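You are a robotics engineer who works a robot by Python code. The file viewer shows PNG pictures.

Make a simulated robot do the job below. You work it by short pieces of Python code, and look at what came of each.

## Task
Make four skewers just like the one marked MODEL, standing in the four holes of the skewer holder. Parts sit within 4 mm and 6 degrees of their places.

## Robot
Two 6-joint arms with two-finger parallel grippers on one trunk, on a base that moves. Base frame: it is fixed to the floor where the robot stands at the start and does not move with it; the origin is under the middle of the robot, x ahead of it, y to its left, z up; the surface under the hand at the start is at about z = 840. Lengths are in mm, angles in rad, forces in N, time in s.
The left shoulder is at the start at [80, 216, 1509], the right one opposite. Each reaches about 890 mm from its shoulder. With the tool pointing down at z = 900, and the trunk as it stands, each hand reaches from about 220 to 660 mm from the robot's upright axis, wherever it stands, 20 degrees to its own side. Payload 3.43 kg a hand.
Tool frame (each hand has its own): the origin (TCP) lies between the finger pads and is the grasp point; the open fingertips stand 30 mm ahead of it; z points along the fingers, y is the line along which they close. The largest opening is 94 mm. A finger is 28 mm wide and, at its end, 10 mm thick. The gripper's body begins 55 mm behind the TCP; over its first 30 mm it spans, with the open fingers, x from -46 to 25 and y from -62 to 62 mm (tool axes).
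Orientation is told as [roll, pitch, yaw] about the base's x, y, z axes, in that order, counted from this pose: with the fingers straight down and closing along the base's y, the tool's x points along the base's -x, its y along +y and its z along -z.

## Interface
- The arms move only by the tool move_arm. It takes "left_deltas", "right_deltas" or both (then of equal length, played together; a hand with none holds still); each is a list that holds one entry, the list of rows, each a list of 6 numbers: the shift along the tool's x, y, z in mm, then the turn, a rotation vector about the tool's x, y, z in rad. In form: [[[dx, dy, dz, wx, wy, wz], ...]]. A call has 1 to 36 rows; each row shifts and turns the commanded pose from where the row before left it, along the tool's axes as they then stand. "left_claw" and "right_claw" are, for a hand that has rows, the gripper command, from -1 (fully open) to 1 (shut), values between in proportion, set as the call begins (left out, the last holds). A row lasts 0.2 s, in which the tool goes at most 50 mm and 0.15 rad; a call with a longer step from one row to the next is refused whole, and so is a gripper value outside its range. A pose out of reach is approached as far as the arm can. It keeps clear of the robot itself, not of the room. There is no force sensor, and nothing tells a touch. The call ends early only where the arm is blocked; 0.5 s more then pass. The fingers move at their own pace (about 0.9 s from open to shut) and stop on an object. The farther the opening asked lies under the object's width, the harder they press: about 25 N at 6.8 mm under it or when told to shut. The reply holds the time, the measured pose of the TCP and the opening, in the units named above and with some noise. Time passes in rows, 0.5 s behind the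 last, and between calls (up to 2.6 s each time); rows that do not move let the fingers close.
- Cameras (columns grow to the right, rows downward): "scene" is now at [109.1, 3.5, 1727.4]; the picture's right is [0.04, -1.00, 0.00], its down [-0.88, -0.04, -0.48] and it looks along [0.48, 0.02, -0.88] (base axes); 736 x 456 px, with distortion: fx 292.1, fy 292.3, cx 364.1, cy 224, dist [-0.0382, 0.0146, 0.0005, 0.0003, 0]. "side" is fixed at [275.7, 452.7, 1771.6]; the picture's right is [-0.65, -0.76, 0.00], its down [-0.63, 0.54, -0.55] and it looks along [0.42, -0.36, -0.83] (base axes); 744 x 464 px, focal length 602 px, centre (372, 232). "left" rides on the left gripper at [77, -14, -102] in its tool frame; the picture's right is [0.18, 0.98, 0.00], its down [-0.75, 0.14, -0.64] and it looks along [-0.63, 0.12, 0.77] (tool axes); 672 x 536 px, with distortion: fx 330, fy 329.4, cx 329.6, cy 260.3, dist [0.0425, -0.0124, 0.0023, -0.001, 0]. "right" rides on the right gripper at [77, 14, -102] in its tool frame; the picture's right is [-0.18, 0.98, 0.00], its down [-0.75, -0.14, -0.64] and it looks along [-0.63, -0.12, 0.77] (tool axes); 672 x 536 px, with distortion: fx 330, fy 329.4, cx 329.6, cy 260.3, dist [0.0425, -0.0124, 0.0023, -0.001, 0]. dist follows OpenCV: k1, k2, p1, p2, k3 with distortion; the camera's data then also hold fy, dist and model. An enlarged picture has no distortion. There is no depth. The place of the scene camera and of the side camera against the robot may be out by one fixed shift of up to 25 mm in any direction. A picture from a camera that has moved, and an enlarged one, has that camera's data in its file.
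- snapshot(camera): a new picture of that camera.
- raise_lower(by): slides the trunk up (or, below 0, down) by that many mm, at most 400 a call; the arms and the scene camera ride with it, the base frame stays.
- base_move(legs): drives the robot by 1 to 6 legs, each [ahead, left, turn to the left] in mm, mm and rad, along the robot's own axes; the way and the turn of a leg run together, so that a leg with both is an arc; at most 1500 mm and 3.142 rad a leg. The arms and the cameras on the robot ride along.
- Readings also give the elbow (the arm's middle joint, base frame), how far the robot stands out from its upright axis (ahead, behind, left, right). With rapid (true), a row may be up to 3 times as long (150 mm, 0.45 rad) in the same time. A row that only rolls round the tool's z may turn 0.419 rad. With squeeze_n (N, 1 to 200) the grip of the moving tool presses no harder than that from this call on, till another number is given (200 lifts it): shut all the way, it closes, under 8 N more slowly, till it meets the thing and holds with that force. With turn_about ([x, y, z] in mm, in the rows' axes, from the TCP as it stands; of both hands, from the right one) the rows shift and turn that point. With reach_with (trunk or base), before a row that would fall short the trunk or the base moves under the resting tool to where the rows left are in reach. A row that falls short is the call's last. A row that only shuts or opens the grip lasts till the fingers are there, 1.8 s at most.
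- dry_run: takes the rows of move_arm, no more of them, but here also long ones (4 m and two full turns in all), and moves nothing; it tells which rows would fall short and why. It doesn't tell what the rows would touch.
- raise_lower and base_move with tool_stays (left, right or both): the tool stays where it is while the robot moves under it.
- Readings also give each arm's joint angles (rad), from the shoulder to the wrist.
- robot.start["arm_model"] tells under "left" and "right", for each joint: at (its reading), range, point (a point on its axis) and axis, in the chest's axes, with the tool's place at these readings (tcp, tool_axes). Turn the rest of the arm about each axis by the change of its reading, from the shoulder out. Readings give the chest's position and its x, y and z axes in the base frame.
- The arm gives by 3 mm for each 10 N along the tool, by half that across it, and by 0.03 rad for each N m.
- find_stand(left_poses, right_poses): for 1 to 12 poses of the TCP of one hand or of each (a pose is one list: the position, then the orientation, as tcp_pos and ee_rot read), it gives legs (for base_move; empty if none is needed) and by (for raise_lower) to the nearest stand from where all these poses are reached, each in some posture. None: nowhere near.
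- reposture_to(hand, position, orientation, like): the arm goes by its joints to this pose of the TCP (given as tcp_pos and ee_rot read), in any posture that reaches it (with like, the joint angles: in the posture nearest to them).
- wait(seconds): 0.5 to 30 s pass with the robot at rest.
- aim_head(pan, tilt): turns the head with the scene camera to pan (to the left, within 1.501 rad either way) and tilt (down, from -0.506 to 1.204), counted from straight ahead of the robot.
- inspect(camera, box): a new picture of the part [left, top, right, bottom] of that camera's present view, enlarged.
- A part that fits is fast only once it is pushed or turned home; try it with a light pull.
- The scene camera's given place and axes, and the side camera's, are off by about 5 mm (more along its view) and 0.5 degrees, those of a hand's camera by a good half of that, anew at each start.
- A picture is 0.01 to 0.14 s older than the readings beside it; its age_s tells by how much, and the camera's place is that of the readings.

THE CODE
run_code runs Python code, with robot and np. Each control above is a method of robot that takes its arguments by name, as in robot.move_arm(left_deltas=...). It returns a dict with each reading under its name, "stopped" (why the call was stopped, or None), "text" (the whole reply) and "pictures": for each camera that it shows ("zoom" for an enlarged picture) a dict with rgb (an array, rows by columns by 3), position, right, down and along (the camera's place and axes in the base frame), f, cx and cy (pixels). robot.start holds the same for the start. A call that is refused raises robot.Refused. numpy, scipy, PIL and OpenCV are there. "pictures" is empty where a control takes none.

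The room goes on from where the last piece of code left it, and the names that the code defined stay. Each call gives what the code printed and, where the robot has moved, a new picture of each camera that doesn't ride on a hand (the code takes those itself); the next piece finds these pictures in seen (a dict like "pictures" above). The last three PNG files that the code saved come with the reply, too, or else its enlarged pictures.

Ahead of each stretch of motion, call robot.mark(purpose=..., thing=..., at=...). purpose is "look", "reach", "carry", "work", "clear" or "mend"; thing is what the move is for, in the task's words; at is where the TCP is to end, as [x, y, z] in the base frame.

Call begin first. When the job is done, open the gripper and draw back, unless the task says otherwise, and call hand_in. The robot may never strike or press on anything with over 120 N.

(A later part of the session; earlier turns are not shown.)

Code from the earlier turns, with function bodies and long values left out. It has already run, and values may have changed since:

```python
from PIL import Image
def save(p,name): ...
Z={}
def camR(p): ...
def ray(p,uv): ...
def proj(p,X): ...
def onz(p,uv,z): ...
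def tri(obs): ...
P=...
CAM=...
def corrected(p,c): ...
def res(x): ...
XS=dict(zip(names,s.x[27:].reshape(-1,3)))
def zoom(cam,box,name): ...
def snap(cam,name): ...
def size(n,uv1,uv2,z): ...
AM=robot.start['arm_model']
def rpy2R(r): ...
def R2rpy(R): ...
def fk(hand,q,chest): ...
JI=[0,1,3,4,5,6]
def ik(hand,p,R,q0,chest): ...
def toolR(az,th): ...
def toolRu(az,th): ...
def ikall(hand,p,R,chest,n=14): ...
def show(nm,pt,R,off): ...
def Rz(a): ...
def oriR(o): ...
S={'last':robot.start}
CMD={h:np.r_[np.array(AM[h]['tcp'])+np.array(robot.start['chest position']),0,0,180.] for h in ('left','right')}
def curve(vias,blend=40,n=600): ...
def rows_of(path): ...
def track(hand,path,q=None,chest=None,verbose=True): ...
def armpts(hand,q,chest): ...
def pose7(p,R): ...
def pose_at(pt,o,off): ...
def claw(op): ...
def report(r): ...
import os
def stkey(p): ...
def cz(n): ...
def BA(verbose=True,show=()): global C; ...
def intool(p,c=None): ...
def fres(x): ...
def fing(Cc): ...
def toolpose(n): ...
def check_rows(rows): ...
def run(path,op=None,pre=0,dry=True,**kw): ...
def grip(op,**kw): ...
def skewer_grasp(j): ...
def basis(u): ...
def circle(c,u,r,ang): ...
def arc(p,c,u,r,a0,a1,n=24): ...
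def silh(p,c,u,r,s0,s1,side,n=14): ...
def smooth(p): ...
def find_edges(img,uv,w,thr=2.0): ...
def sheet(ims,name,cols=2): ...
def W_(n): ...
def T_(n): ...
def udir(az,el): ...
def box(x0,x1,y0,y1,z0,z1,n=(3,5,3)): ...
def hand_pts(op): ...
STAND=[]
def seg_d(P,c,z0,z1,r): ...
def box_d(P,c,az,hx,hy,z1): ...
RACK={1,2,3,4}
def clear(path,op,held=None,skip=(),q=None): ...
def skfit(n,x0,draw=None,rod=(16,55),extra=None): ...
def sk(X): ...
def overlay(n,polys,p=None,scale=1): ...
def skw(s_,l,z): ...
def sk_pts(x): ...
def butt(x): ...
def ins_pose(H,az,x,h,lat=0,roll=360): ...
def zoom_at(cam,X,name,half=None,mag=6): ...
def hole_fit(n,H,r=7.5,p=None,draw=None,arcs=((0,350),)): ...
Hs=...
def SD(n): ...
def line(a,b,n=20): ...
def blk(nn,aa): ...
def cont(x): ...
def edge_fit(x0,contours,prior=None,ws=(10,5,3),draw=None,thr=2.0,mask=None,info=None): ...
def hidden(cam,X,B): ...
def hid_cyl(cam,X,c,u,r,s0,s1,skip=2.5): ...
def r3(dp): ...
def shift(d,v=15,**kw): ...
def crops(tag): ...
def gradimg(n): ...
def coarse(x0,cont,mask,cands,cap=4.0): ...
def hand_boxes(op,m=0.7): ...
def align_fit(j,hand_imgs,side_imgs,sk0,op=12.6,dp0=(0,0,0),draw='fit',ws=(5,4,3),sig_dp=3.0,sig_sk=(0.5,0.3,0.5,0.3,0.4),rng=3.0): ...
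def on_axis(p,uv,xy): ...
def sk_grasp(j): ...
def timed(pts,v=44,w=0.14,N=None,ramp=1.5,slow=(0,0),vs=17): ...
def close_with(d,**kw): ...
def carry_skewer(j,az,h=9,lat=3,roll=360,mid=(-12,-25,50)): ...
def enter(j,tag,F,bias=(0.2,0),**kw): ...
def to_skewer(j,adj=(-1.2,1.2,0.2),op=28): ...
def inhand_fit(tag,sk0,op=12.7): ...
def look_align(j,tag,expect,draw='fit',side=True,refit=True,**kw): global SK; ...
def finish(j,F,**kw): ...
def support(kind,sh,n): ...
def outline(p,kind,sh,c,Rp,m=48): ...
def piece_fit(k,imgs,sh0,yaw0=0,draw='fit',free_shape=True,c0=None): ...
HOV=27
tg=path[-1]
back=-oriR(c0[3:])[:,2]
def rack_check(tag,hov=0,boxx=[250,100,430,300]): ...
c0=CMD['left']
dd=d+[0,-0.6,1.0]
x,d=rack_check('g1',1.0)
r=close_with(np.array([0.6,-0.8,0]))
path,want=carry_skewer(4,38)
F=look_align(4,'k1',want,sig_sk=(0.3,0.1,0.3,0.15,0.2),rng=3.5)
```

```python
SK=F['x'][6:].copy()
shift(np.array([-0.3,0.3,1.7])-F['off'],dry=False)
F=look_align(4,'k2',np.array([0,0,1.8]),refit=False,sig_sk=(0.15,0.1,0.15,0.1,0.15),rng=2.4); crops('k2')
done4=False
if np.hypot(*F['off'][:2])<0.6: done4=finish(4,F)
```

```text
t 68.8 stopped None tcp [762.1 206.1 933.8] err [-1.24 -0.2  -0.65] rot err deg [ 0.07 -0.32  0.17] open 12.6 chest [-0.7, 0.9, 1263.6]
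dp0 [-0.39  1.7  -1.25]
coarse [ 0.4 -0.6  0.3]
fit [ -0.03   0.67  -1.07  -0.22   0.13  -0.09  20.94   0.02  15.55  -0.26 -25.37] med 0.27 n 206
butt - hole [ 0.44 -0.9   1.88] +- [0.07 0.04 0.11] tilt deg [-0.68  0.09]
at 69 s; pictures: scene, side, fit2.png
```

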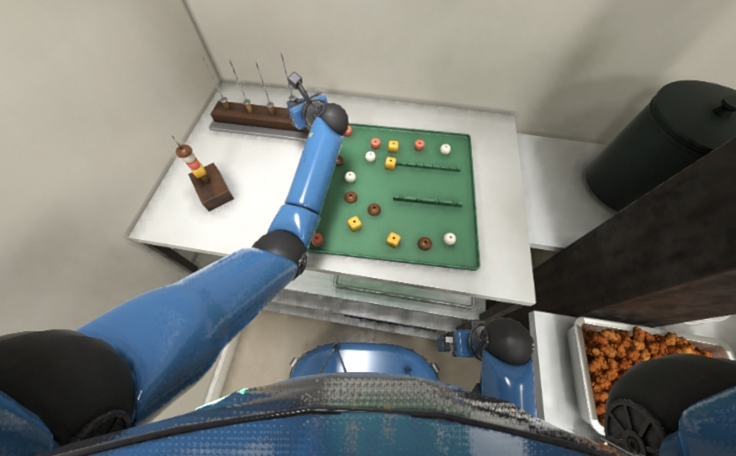

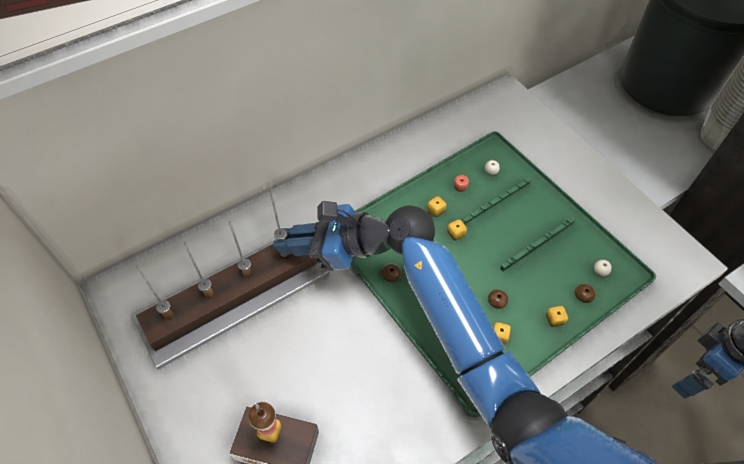

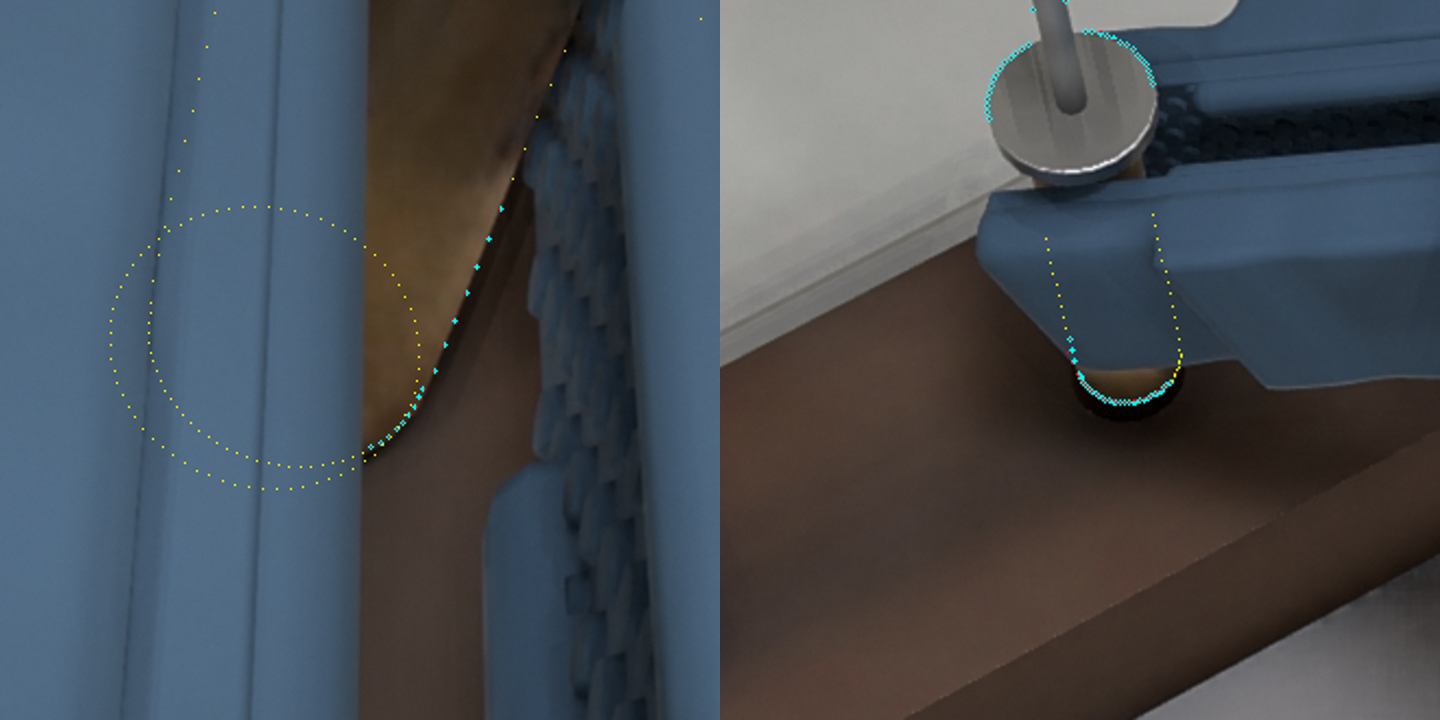

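```python
shift(np.array([-0.3,0.8,-0.4]),dry=False)
F=look_align(4,'k2',np.array([0,0,1.6]),refit=False,sig_sk=(0.15,0.1,0.15,0.1,0.15),rng=2); crops('k2')
if np.hypot(*F['off'][:2])<0.6: done4=finish(4,F,bias=(0.2,-0.15))
```

```text
t 69.5 stopped None tcp [761.5 208.7 933.3] err [-1.54  1.6  -0.75] rot err deg [ 0.07 -0.32  0.17] open 12.6 chest [-0.8, 0.8, 1263.6]
dp0 [-0.86 -0.32 -1.13]
coarse [-0.2 -0.2 -0.9]
fit [ -1.34  -0.95  -1.52  -0.24   0.15  -0.15  20.94   0.03  15.55  -0.26 -25.36] med 0.27 n 210
butt - hole [-0.4  -0.52  1.09] +- [0.07 0.04 0.11] tilt deg [-0.7   0.09]
at 69 s; pictures: scene, side, fit2.png
```

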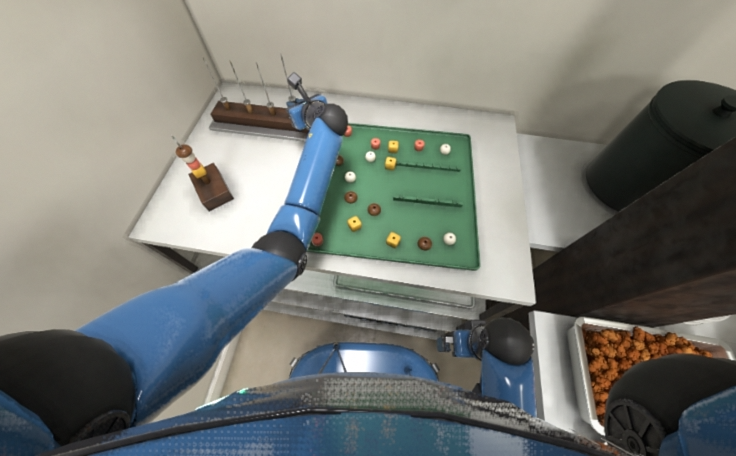

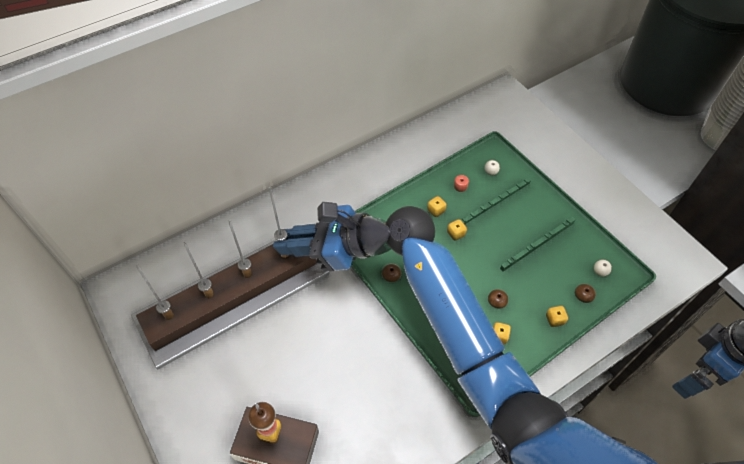

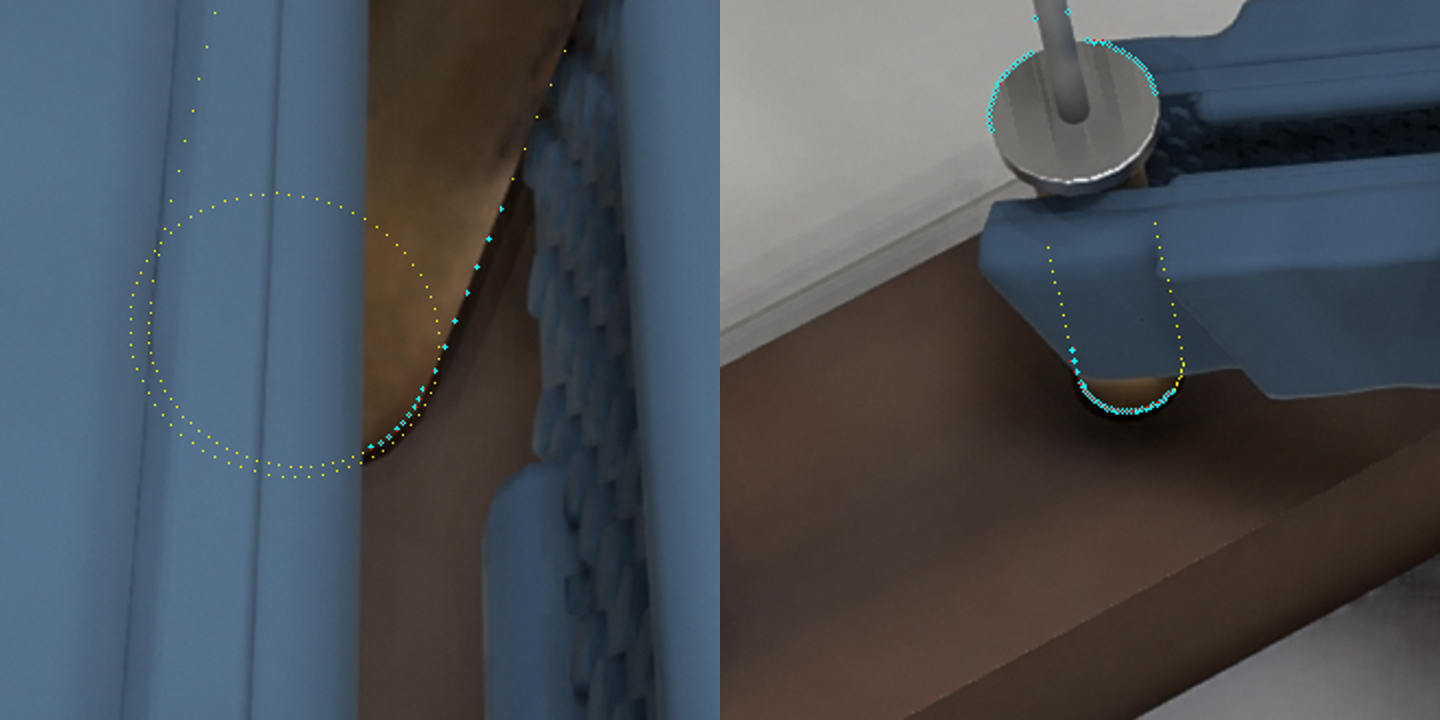

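```python
def enter(j,tag,F,bias=(0.2,0),**kw):
    c0=CMD['left']; dx,dy=-F['off'][:2]+bias; h=F['off'][2]; sk_before=F['x'][6:].copy()
    run(np.array([c0,c0+[dx,dy,-0.2,0,0,0],c0+[dx,dy,-h-1.5,0,0,0],c0+[dx,dy,-h-4.5,0,0,0]]),dry=False)
    F2=look_align(j,tag,np.array([0,0,-4.3]),sig_sk=(0.5,0.1,0.5,0.1,0.5),rng=2.5,**kw); crops(tag)
    ok=F2['off'][2]<-3 and np.hypot(*F2['off'][:2])<1.0 and np.linalg.norm(F2['x'][6:9]-sk_before[:3])<1.0
    print('entered',ok); return ok,F2
done4=finish(4,F,bias=(0.1,-0.15))
```

```text
t 70.4 stopped None tcp [762.5 208.3 927.7] err [-1.04  0.83 -0.76] rot err deg [ 0.07 -0.32  0.17] open 12.6 chest [-0.6, 0.8, 1263.6]
dp0 [-0.21 -0.59 -2.63]
coarse [ 0.3   0.5  -0.15]
fit [ -0.18  -0.25  -2.34  -0.02   0.32  -0.03  21.05  -0.02  15.4   -0.12 -24.96] med 0.38 n 219
butt - hole [-0.44  0.27 -3.96] +- [0.07 0.03 0.09] tilt deg [-0.19 -0.06]
entered True
t 71.6 stopped None tcp [762.4 207.9 909. ] err [-1.14  0.43 -2.12] rot err deg [0.06 0.11 0.05] open 12.6 chest [-0.6, 0.8, 1263.6]
t 72.3 stopped None tcp [762.5 207.4 911.1] err [-1.04 -0.07 -0.02] rot err deg [0.06 0.11 0.05] open 27.8 chest [-0.7, 0.8, 1263.6]
at 72 s; pictures: scene, side, fit2.png, j1.png
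```

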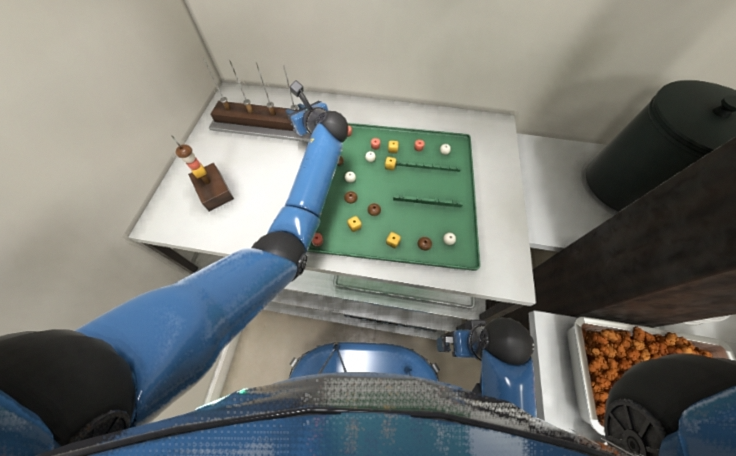

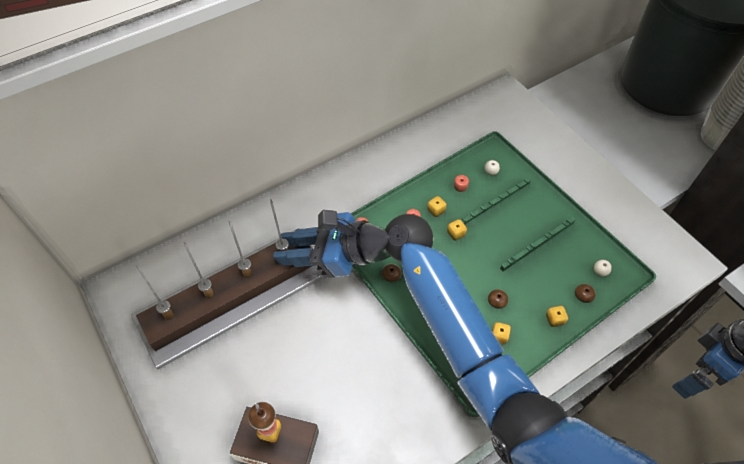

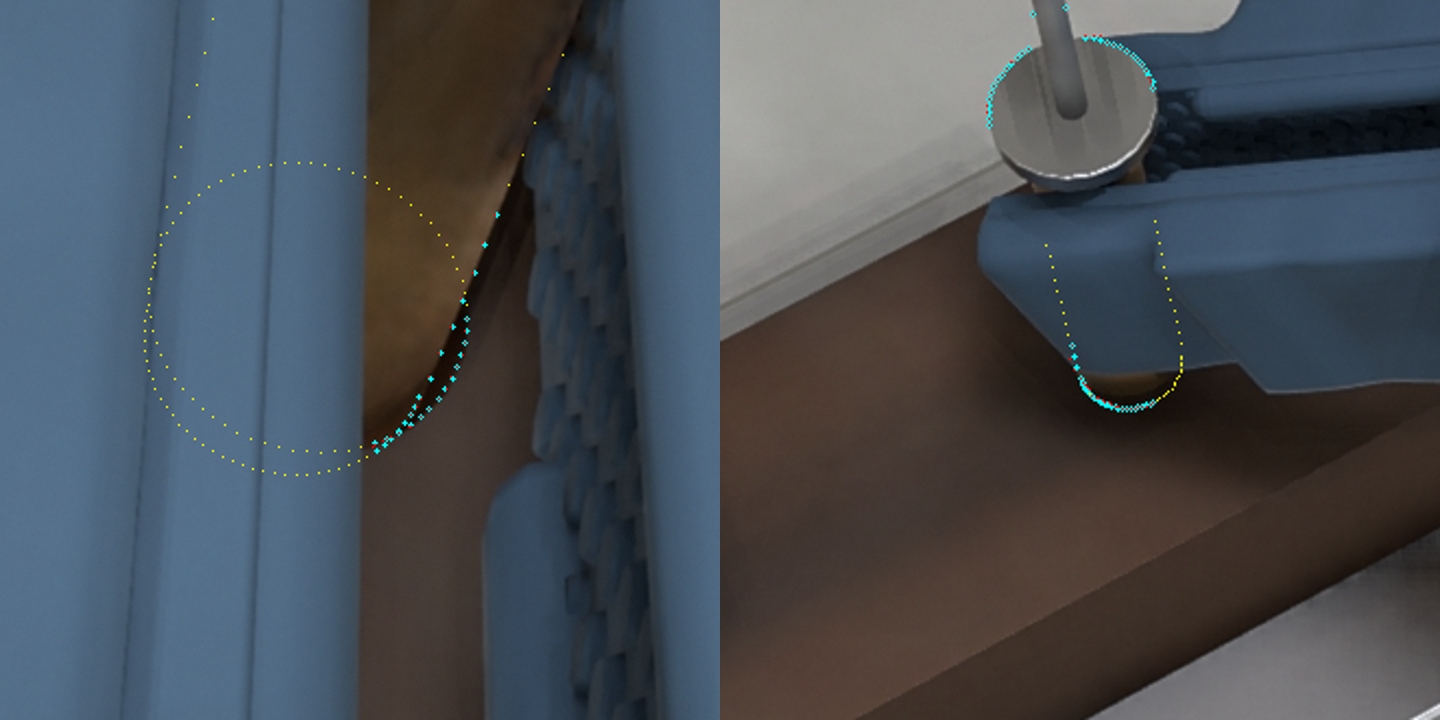

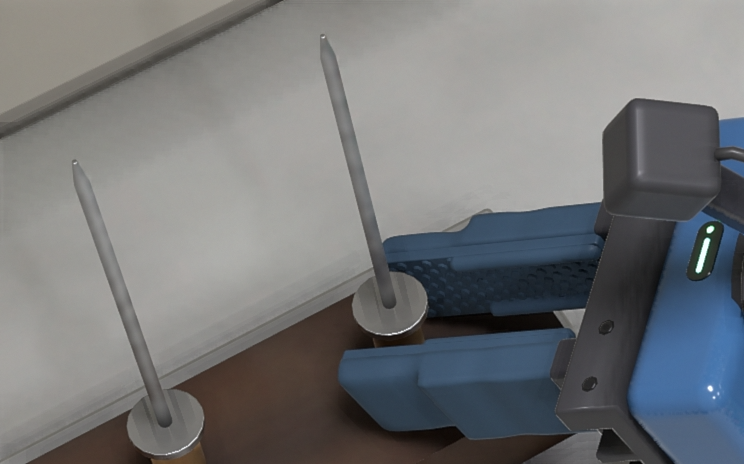

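```python
print('guard',on_axis(SD('j1'),(390,303.5),Hs[4]),'tip',on_axis(SD('j1'),(323,36.5),Hs[4]))
STAND.append((Hs[4][0],Hs[4][1],914))
zoom_at('side',XS['W1'],'sW1'); zoom_at('scene',XS['R3'],'cW1')
w=piece_fit('W1',['r0','h1a','sW1','cW1','h0a'],[14,12.5,2],draw='fit')
rr=piece_fit('R3',['r0','h1b','sW1','cW1','h0a'],[12.5,11,3],draw='fit2')
bb=piece_fit('B1',['r1','l1','cY2','st0'],[17,8.5,7],draw='j1')
```

```text
guard [780.84 222.   914.03] tip [ 781.32  223.05 1040.78]
W1 [ 694.24 -207.42  855.51   14.19   14.98   -0.23   -0.01] 0.42 240
R3 [ 705.97 -134.89  853.91   12.9    11.67    2.12   -0.01] 0.21 240
B1 [648.02  92.57 847.7   17.27   9.22   9.82   0.  ] 0.4 192
at 72 s; pictures: j1.png
```

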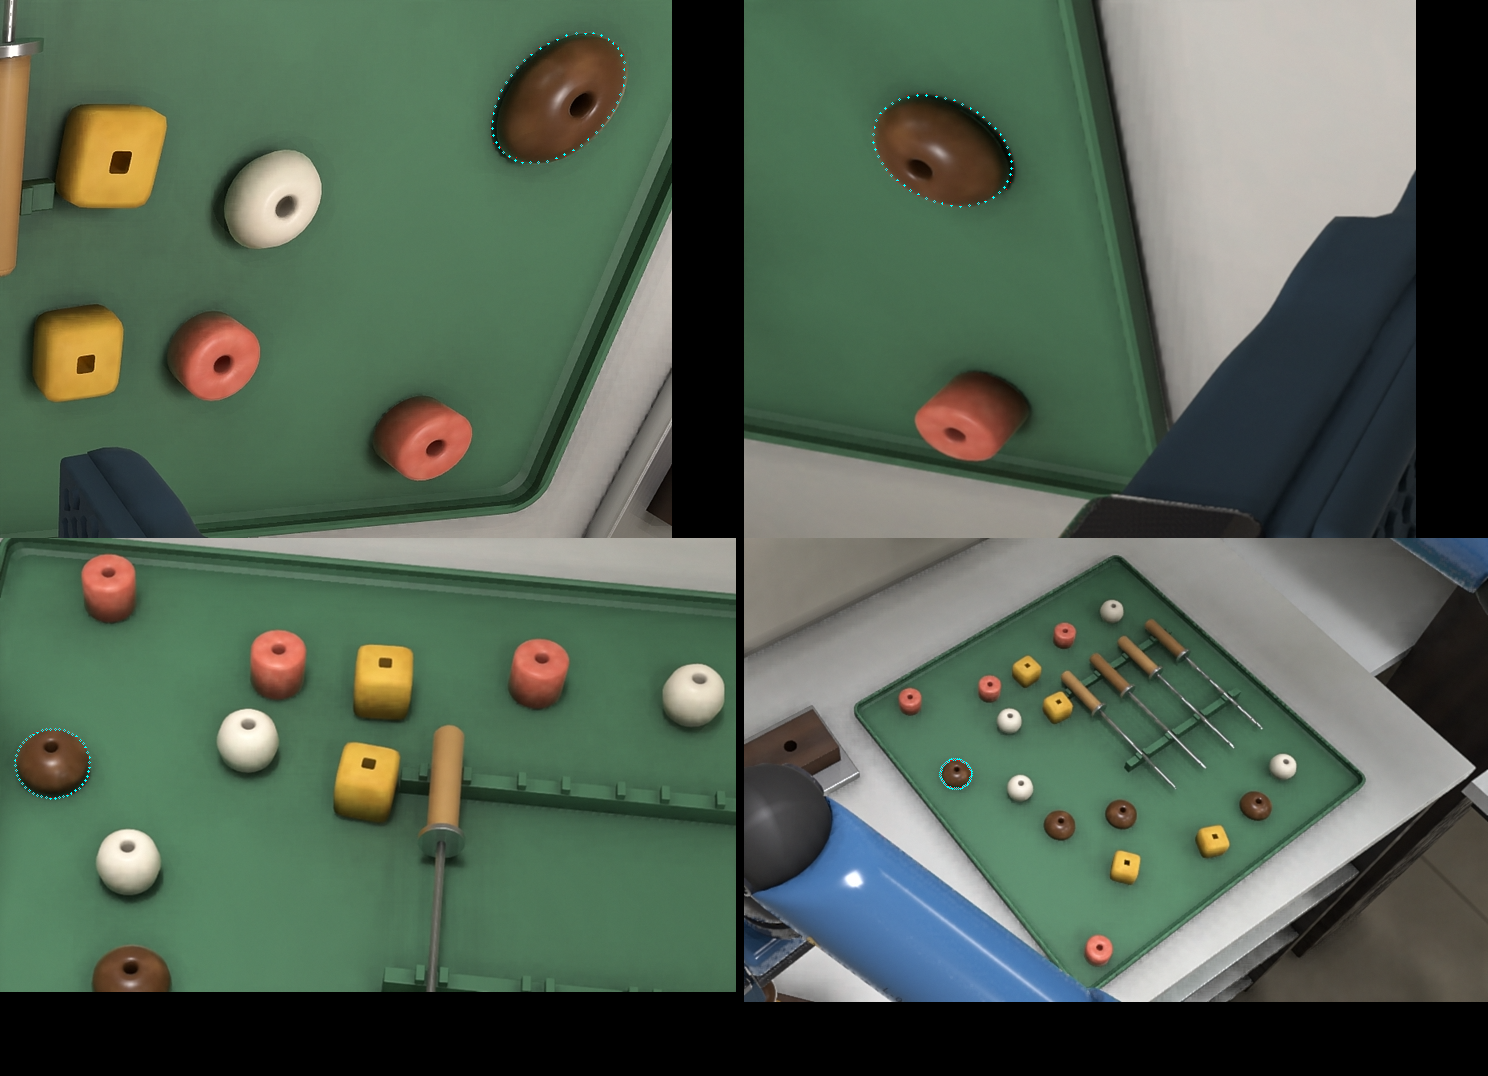

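```python
zoom_at('scene',XS['Mtip']-[0,0,75],'m2',mag=9); zoom_at('scene',XS['B3'],'cB3',mag=12); zoom_at('side',XS['B4'],'sB4',mag=12); zoom_at('scene',XS['B4'],'cB4',mag=12)
def gam(n,g=0.6): return Image.fromarray((255*(Z[n]['rgb']/255.)**g).astype('uint8'))
sheet([gam(n) for n in ('m2','cB3','sB4','cB4')],'fit')
im=gam('r1').crop((470,10,650,190)).resize((720,720),Image.BICUBIC); im2=gam('l1').crop((110,60,290,240)).resize((720,720),Image.BICUBIC); sheet([im,im2],'fit2')
```

```text
at 72 s; pictures: fit.png, fit2.png
```

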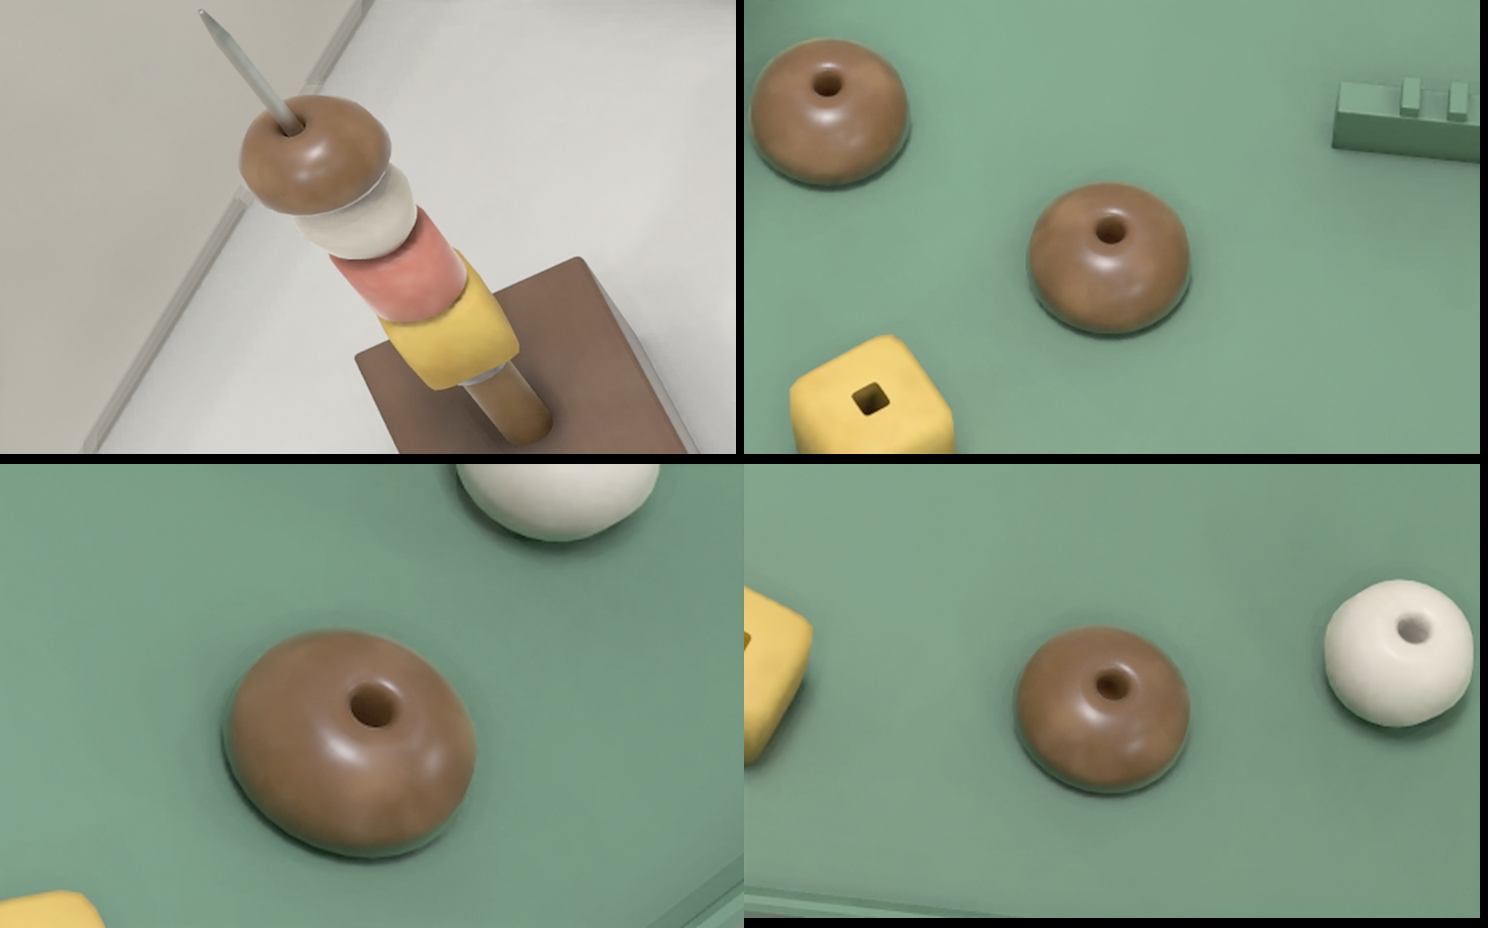

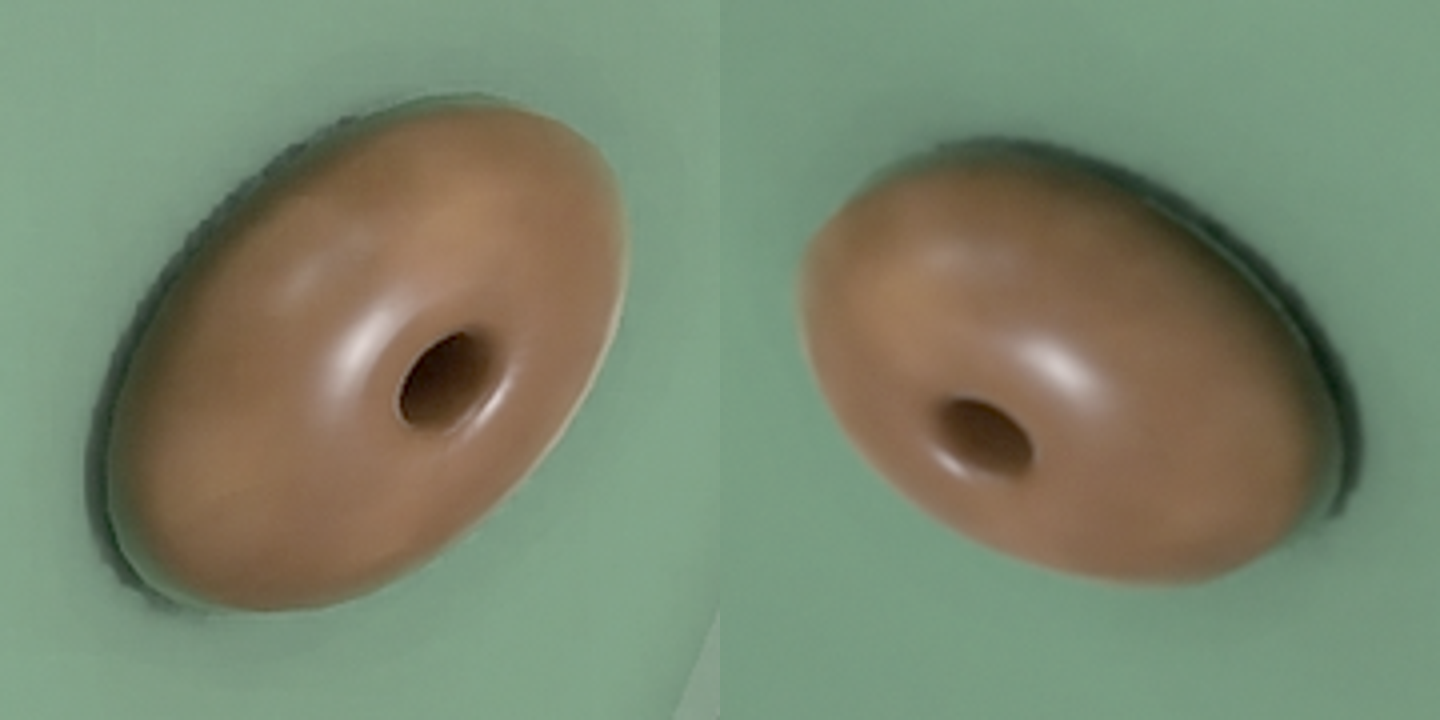

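```python
SH={'Y':[12.9,13.1,3.3],'R':[12.9,11.1,2.2],'W':[14.15,14.2,0.0],'B':[17.0,9.0,9.0]}
FLOOR=843.6; HT={'Y':26,'R':22,'W':24,'B':16}
YAW={}; PC={}
zoom_at('side',XS['Y3'],'sY3'); zoom_at('scene',(XS['Y3']+XS['Y4'])/2,'cY3'); zoom_at('side',XS['Y4'],'sY4')
for k,imgs,y0 in (('Y1',['r1','sY2b','cY2','h0a'],-2),('Y2',['r1','sY2b','cY2'],-11),('Y3',['st0','cY3','ct0'],25),('Y4',['sY4','cY3','ct0'],-28)):
    x=piece_fit(k,imgs,SH['Y'],y0,draw='fit' if k=='Y3' else 'fit2',free_shape=False); YAW[k]=x[6]; PC[k]=x[:3]
Image.open('fit.png').save('j1.png')
```

```text
Y1 [695.74 -60.45 855.8   12.9   13.1    3.3   -2.71] 0.34 192
Y2 [634.83 -52.13 855.86  12.9   13.1    3.3  -11.14] 0.37 144
Y3 [445.77  35.67 857.08  12.89  13.1    3.3   32.16] 0.42 144
Y4 [405.99 -57.02 856.63  12.9   13.1    3.3  -27.81] 0.54 144
at 72 s; pictures: fit.png, fit2.png, j1.png
```

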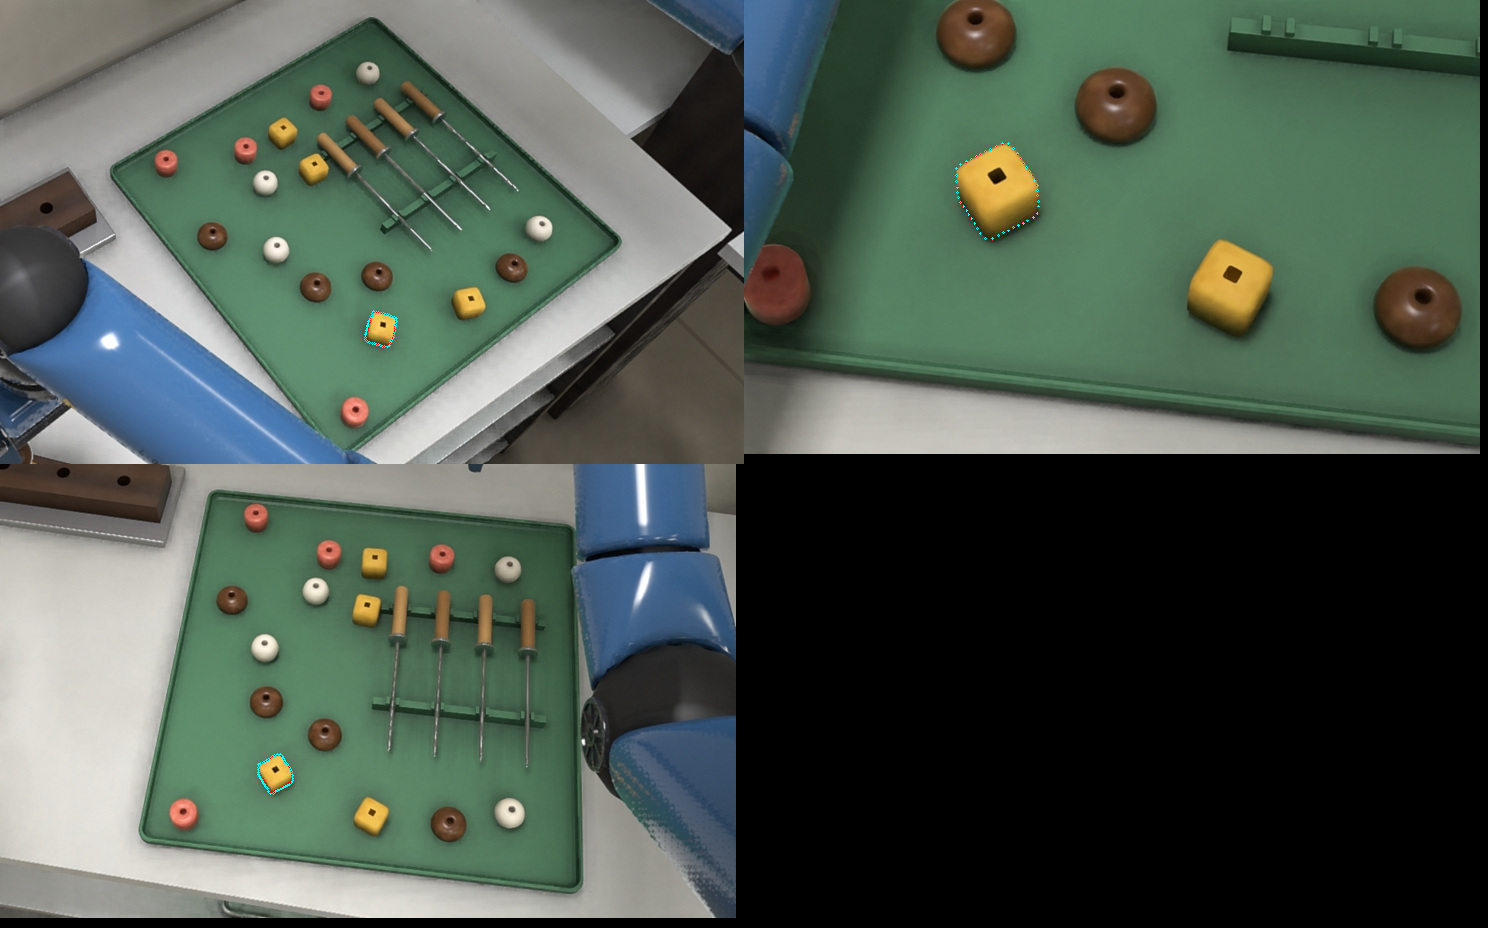

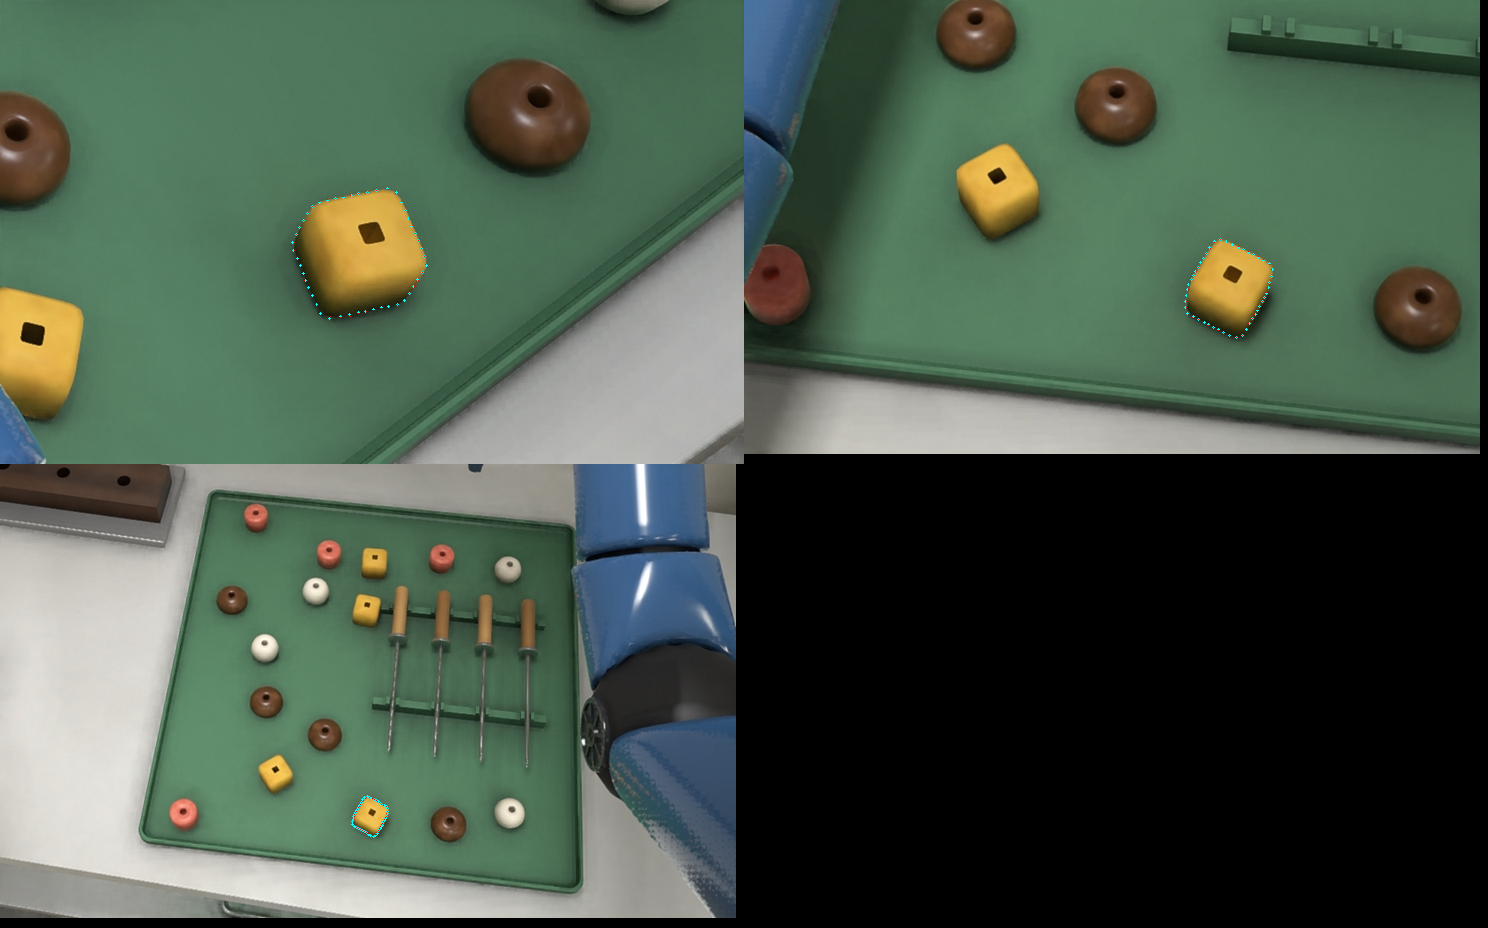

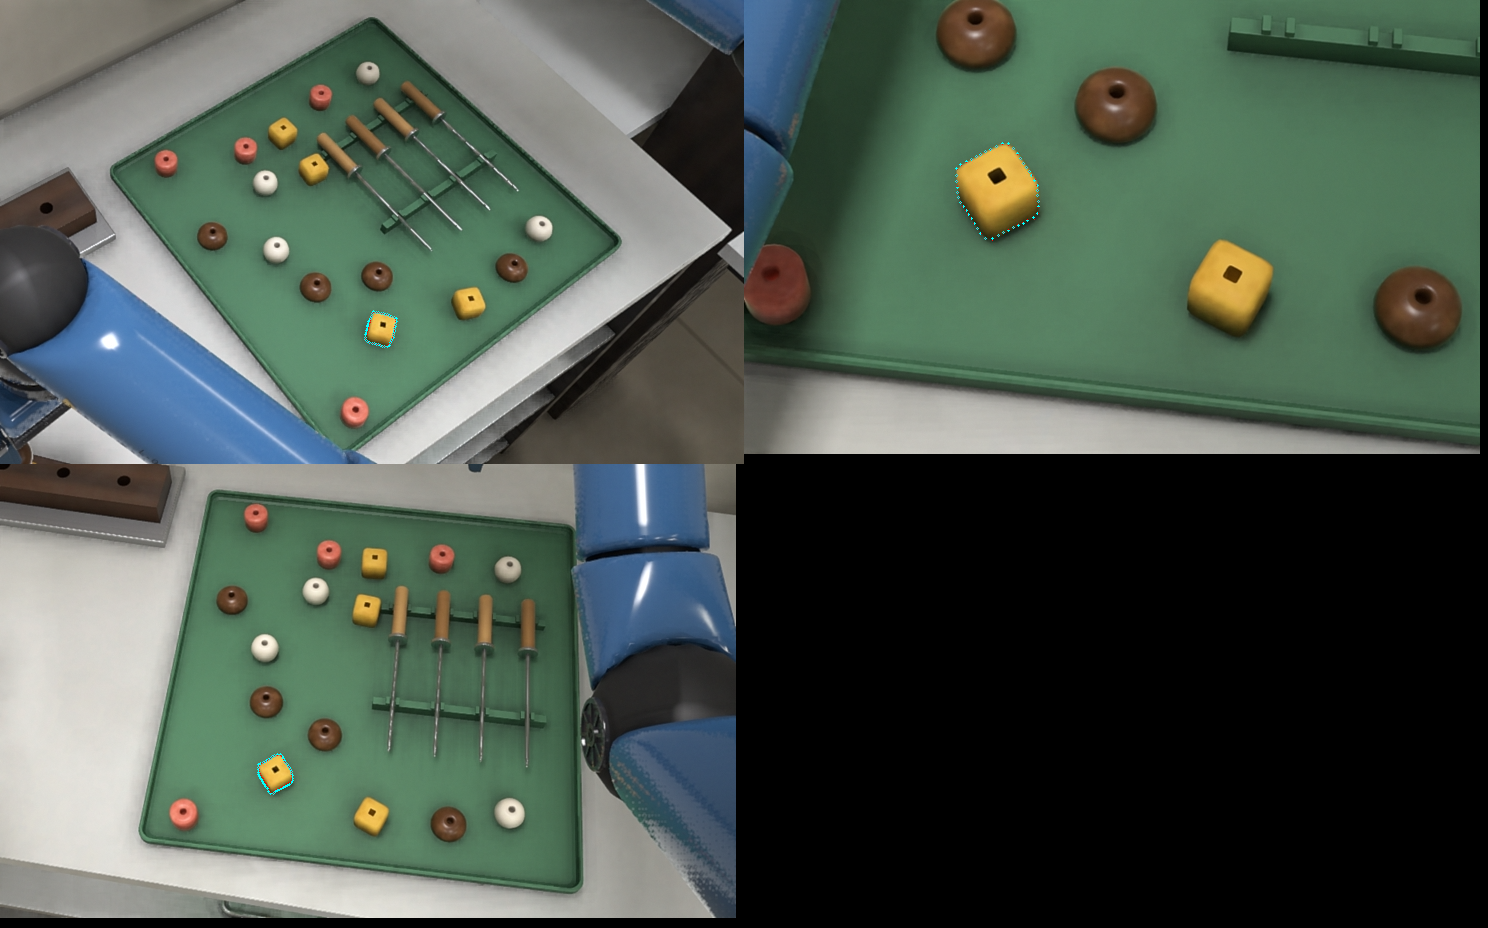

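```python
# tray corners (top of the rim) from scene and side
for nm,a_,b_ in (('far left',(212,28),(113,173)),('far right',(572,62),(373,19)),('near right',(579,423),(619,242)),('near left',(143,374),(350,452))):
    print(nm,onz(cz('ct0'),a_,851),onz(cz('st0'),b_,851))
print('rim in sY4',[onz(cz('sY4'),uv,z) for uv,z in (((560,305),851),((520,315),843.6))])
print('bar2',onz(cz('cY3'),(1232-744,19),857),onz(cz('cY3'),(1229-744,33),857),onz(cz('cY3'),(1228-744,50),843.6))
zoom_at('side',[400,-150,845],'sF',mag=10); zoom_at('scene',[390,120,845],'cF',mag=10); sheet([gam('sF'),gam('cF')],'fit')
```

```text
far left [791.24 125.73 851.  ] [785.73 126.72 851.  ]
far right [ 758.7  -285.59  851.  ] [ 755.07 -283.54  851.  ]
near right [ 347.32 -251.31  851.  ] [ 346.19 -248.44  851.  ]
near left [378.91 158.33 851.  ] [377.37 151.26 851.  ]
rim in sY4 [array([360.04, -90.49, 851.  ]), array([366.01, -83.96, 843.6 ])]
bar2 [532.72 -59.91 857.  ] [525.56 -58.56 857.  ] [525.65 -59.33 843.6 ]
at 72 s; pictures: fit.png
```

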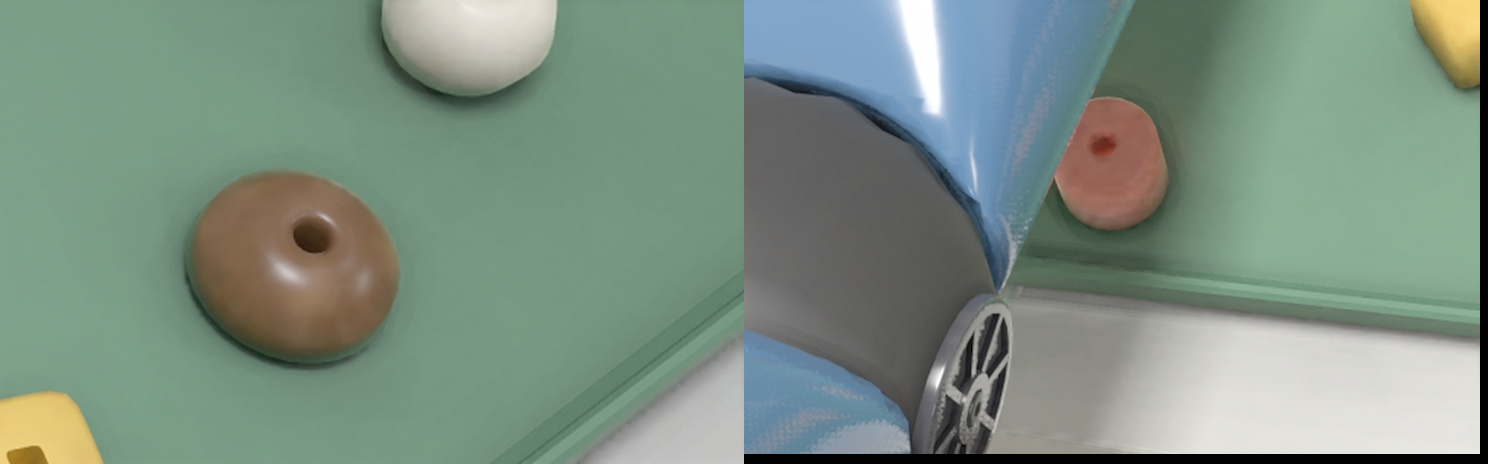

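```python
TH={'Y':35,'R':35,'W':35,'B':28}; OPEN={'Y':40,'R':40,'W':42,'B':46}; WID={'Y':25.8,'R':25.8,'W':28.3,'B':34}
CH={'Y':13,'R':11,'W':12,'B':4.3}      # height of the grasped level over the piece's foot
COR={'Y':4.0,'R':3.5,'W':3.2,'B':1.3}   # height of the lowest finger corner over the floor
def pc_tool(kind):
    t=np.radians(TH[kind]); up=np.array([np.sin(t),0,-np.cos(t)]); fw=np.array([np.cos(t),0,np.sin(t)])
    return np.array([-14,0,30.])+(CH[kind]-COR[kind])*up+(2.0 if kind=='B' else 1.5)*fw
for k in P:
    if k not in PC: PC[k]=XS[k]+[0.6,0,0]
    PC[k][2]=FLOOR+CH[k[0]]
def grasp_pose(k,az): return pose_at(PC[k],[az,TH[k[0]],0],pc_tool(k[0]))
def fine_fingers(op):
    f=np.r_[box(-14,14,op/2,op/2+10,14,30,(8,3,5)),box(-14,14,op/2,op/2+15,-30,14,(6,4,10))]; return np.r_[f,f*[1,-1,1],hand_pts(op)]
def tray_clear(pose,op,skip,left):
    X=fine_fingers(op)@oriR(pose[3:]).T+pose[:3]; best=[]
    q=(X-[567.5,-63.4,0])@Rz(-4.8); dr=np.maximum(198-np.abs(q[:,:2]).max(1),0); best.append((np.hypot(dr,np.maximum(X[:,2]-852,0)).min(),'rim'))
    best.append((box_d(X,np.array([636.3,-154.5]),-4.8,5,91,856.5).min(),'bar1')); best.append((box_d(X,np.array([522,-148.5]),-4.8,5,91,861).min(),'bar2'))
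    for k in left:
        if k!=skip: best.append(((box_d(X,PC[k],YAW[k],13,13,FLOOR+26) if k[0]=='Y' else seg_d(X,PC[k],840,FLOOR+HT[k[0]],WID[k[0]]/2)).min(),k))
    b=min(best); return round(float(b[0]),1),b[1]
chest=np.array(S['last']['chest position'])
ORDER=['Y2','Y1','Y3','Y4','R1','R2','R3','R4','W2','W3','W1','W4','B1','B2','B3','B4']
left=set(P); qn=np.array([-0.3,0.5,0,1.4,0.4,-1.4,2.5]); lo,hi=np.array(AM['left']['range']).T
for k in ORDER:
    azs=[YAW[k]-90] if k[0]=='Y' else range(-20,-111,-10); row=[]
    for az in azs:
        g=grasp_pose(k,az); q,e=ik('left',g[:3],oriR(g[3:]),qn,chest); q2,e2=ik('left',g[:3]+[0,0,45],oriR(g[3:]),q,chest)
        m=min(np.minimum(q-lo,hi-q)[JI].min(),np.minimum(q2-lo,hi-q2)[JI].min())
        if (e<0.1 and m>0.08) or k[0]=='Y': row.append((round(az),*tray_clear(g,OPEN[k[0]],k,left),round(float(m),2),)+((q[JI].round(2),round(e,1)) if k[0]=='Y' else ()))
    print(k,row[:6]); left.discard(k)
```

```text
Y2 [(-101, 3.6, 'bar1', 0.22, array([-0.25,  0.77,  0.98,  0.61, -1.68,  1.71]), np.float64(0.0))]
Y1 [(-93, 15.8, 'bar1', 0.45, array([-0.24,  1.  ,  0.52,  0.61, -1.42,  1.7 ]), np.float64(0.0))]
Y3 [(-58, 27.7, 'B3', 0.18, array([-0.24, -0.03,  2.2 ,  0.41, -1.69,  2.53]), np.float64(0.0))]
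Y4 [(-118, 6.2, 'rim', -0.13, array([-0.4 ,  0.25,  1.85,  0.7 , -2.04,  1.83]), np.float64(0.0))]
R1 [(-30, 3.6, 'rim', 0.22), (-40, 2.0, 'rim', 0.42), (-50, 0.0, 'rim', 0.58), (-60, 0.0, 'rim', 0.55), (-70, 0.0, 'rim', 0.52)]
R2 [(-40, 13.0, 'W2', 0.25), (-50, 9.4, 'W2', 0.45), (-60, 5.0, 'W2', 0.51), (-70, 0.6, 'W2', 0.47), (-80, -1.0, 'W2', 0.43), (-90, -3.2, 'W2', 0.41)]
R3 [(-40, 22.3, 'rim', 0.09), (-50, 21.0, 'rim', 0.3), (-60, 20.6, 'rim', 0.5), (-70, 21.1, 'rim', 0.65), (-80, 21.8, 'rim', 0.34)]
R4 [(-50, 0.0, 'rim', 0.1)]
W2 [(-40, 30.3, 'bar1', 0.23), (-50, 30.7, 'bar1', 0.41), (-60, 32.4, 'bar1', 0.4), (-70, 35.6, 'bar1', 0.35), (-80, 32.8, 'W3', 0.3), (-90, 31.1, 'W3', 0.25)]
W3 [(-40, 11.8, 'B2', 0.25), (-50, 7.2, 'B2', 0.3), (-60, 2.4, 'B2', 0.25), (-70, 0.5, 'B2', 0.19), (-80, 2.4, 'B2', 0.13)]
W1 [(-50, 21.8, 'bar1', 0.2), (-60, 19.1, 'bar1', 0.43)]
W4 [(-70, 18.5, 'rim', 0.21), (-80, 18.0, 'rim', 0.3), (-90, 18.6, 'rim', 0.25), (-100, 20.3, 'rim', 0.2), (-110, 18.9, 'B4', 0.13)]
B1 [(-30, 3.5, 'rim', 0.17), (-40, 5.6, 'rim', 0.29), (-50, 7.0, 'rim', 0.26), (-60, 8.4, 'rim', 0.23), (-70, 12.2, 'rim', 0.18), (-80, 17.6, 'rim', 0.14)]
B2 [(-40, 13.8, 'B3', 0.17), (-50, 15.6, 'B3', 0.14), (-60, 13.2, 'B3', 0.1)]
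B3 [(-50, 36.4, 'bar2', 0.16), (-60, 37.6, 'bar2', 0.13), (-70, 32.4, 'bar2', 0.08)]
B4 [(-70, 7.1, 'rim', 0.16), (-80, 7.0, 'rim', 0.12), (-90, 7.0, 'rim', 0.08)]
at 72 s; pictures: none, as the robot has not moved
```

```python
sheet([gam('l1').crop((270,0,450,180)).resize((720,720),Image.BICUBIC),gam('r1').crop((492,150,672,330)).resize((720,720),Image.BICUBIC)],'fit')
for th in (42,46,50):
    TH['Y']=th; g=grasp_pose('Y4',YAW['Y4']-90); q,e=ik('left',g[:3],oriR(g[3:]),qn,chest); q2,e2=ik('left',g[:3]+[8,0,25],oriR(g[3:]),q,chest)
    print(th,q[JI],q2[JI],tray_clear(g,38,'Y4',set(P)-{'Y1','Y2','Y3'}))
TH['Y']=35
for az in (-35,-42,-50,-60):
    g=grasp_pose('R4',az)+[0,0,6,0,0,0]; q,e=ik('left',g[:3],oriR(g[3:]),qn,chest); print(az,q[JI],tray_clear(g,36,'R4',set()))
```

```text
42 [-0.34  0.24  1.8   0.82 -2.01  1.81] [-0.34  0.28  1.82  0.84 -2.05  1.85] (7.8, 'rim')
46 [-0.32  0.23  1.78  0.89 -1.99  1.79] [-0.31  0.28  1.8   0.91 -2.03  1.84] (8.3, 'rim')
50 [-0.29  0.23  1.74  0.95 -1.97  1.77] [-0.28  0.27  1.77  0.98 -2.01  1.83] (8.6, 'rim')
-35 [-0.11 -0.27  2.44  0.28 -1.62  2.73] (2.8, 'rim')
-42 [-0.05 -0.24  2.42  0.37 -1.67  2.59] (1.1, 'rim')
-50 [ 0.   -0.21  2.39  0.46 -1.74  2.45] (1.1, 'rim')
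-60 [ 0.05 -0.15  2.34  0.56 -1.83  2.29] (1.1, 'rim')
at 72 s; pictures: fit.png
```

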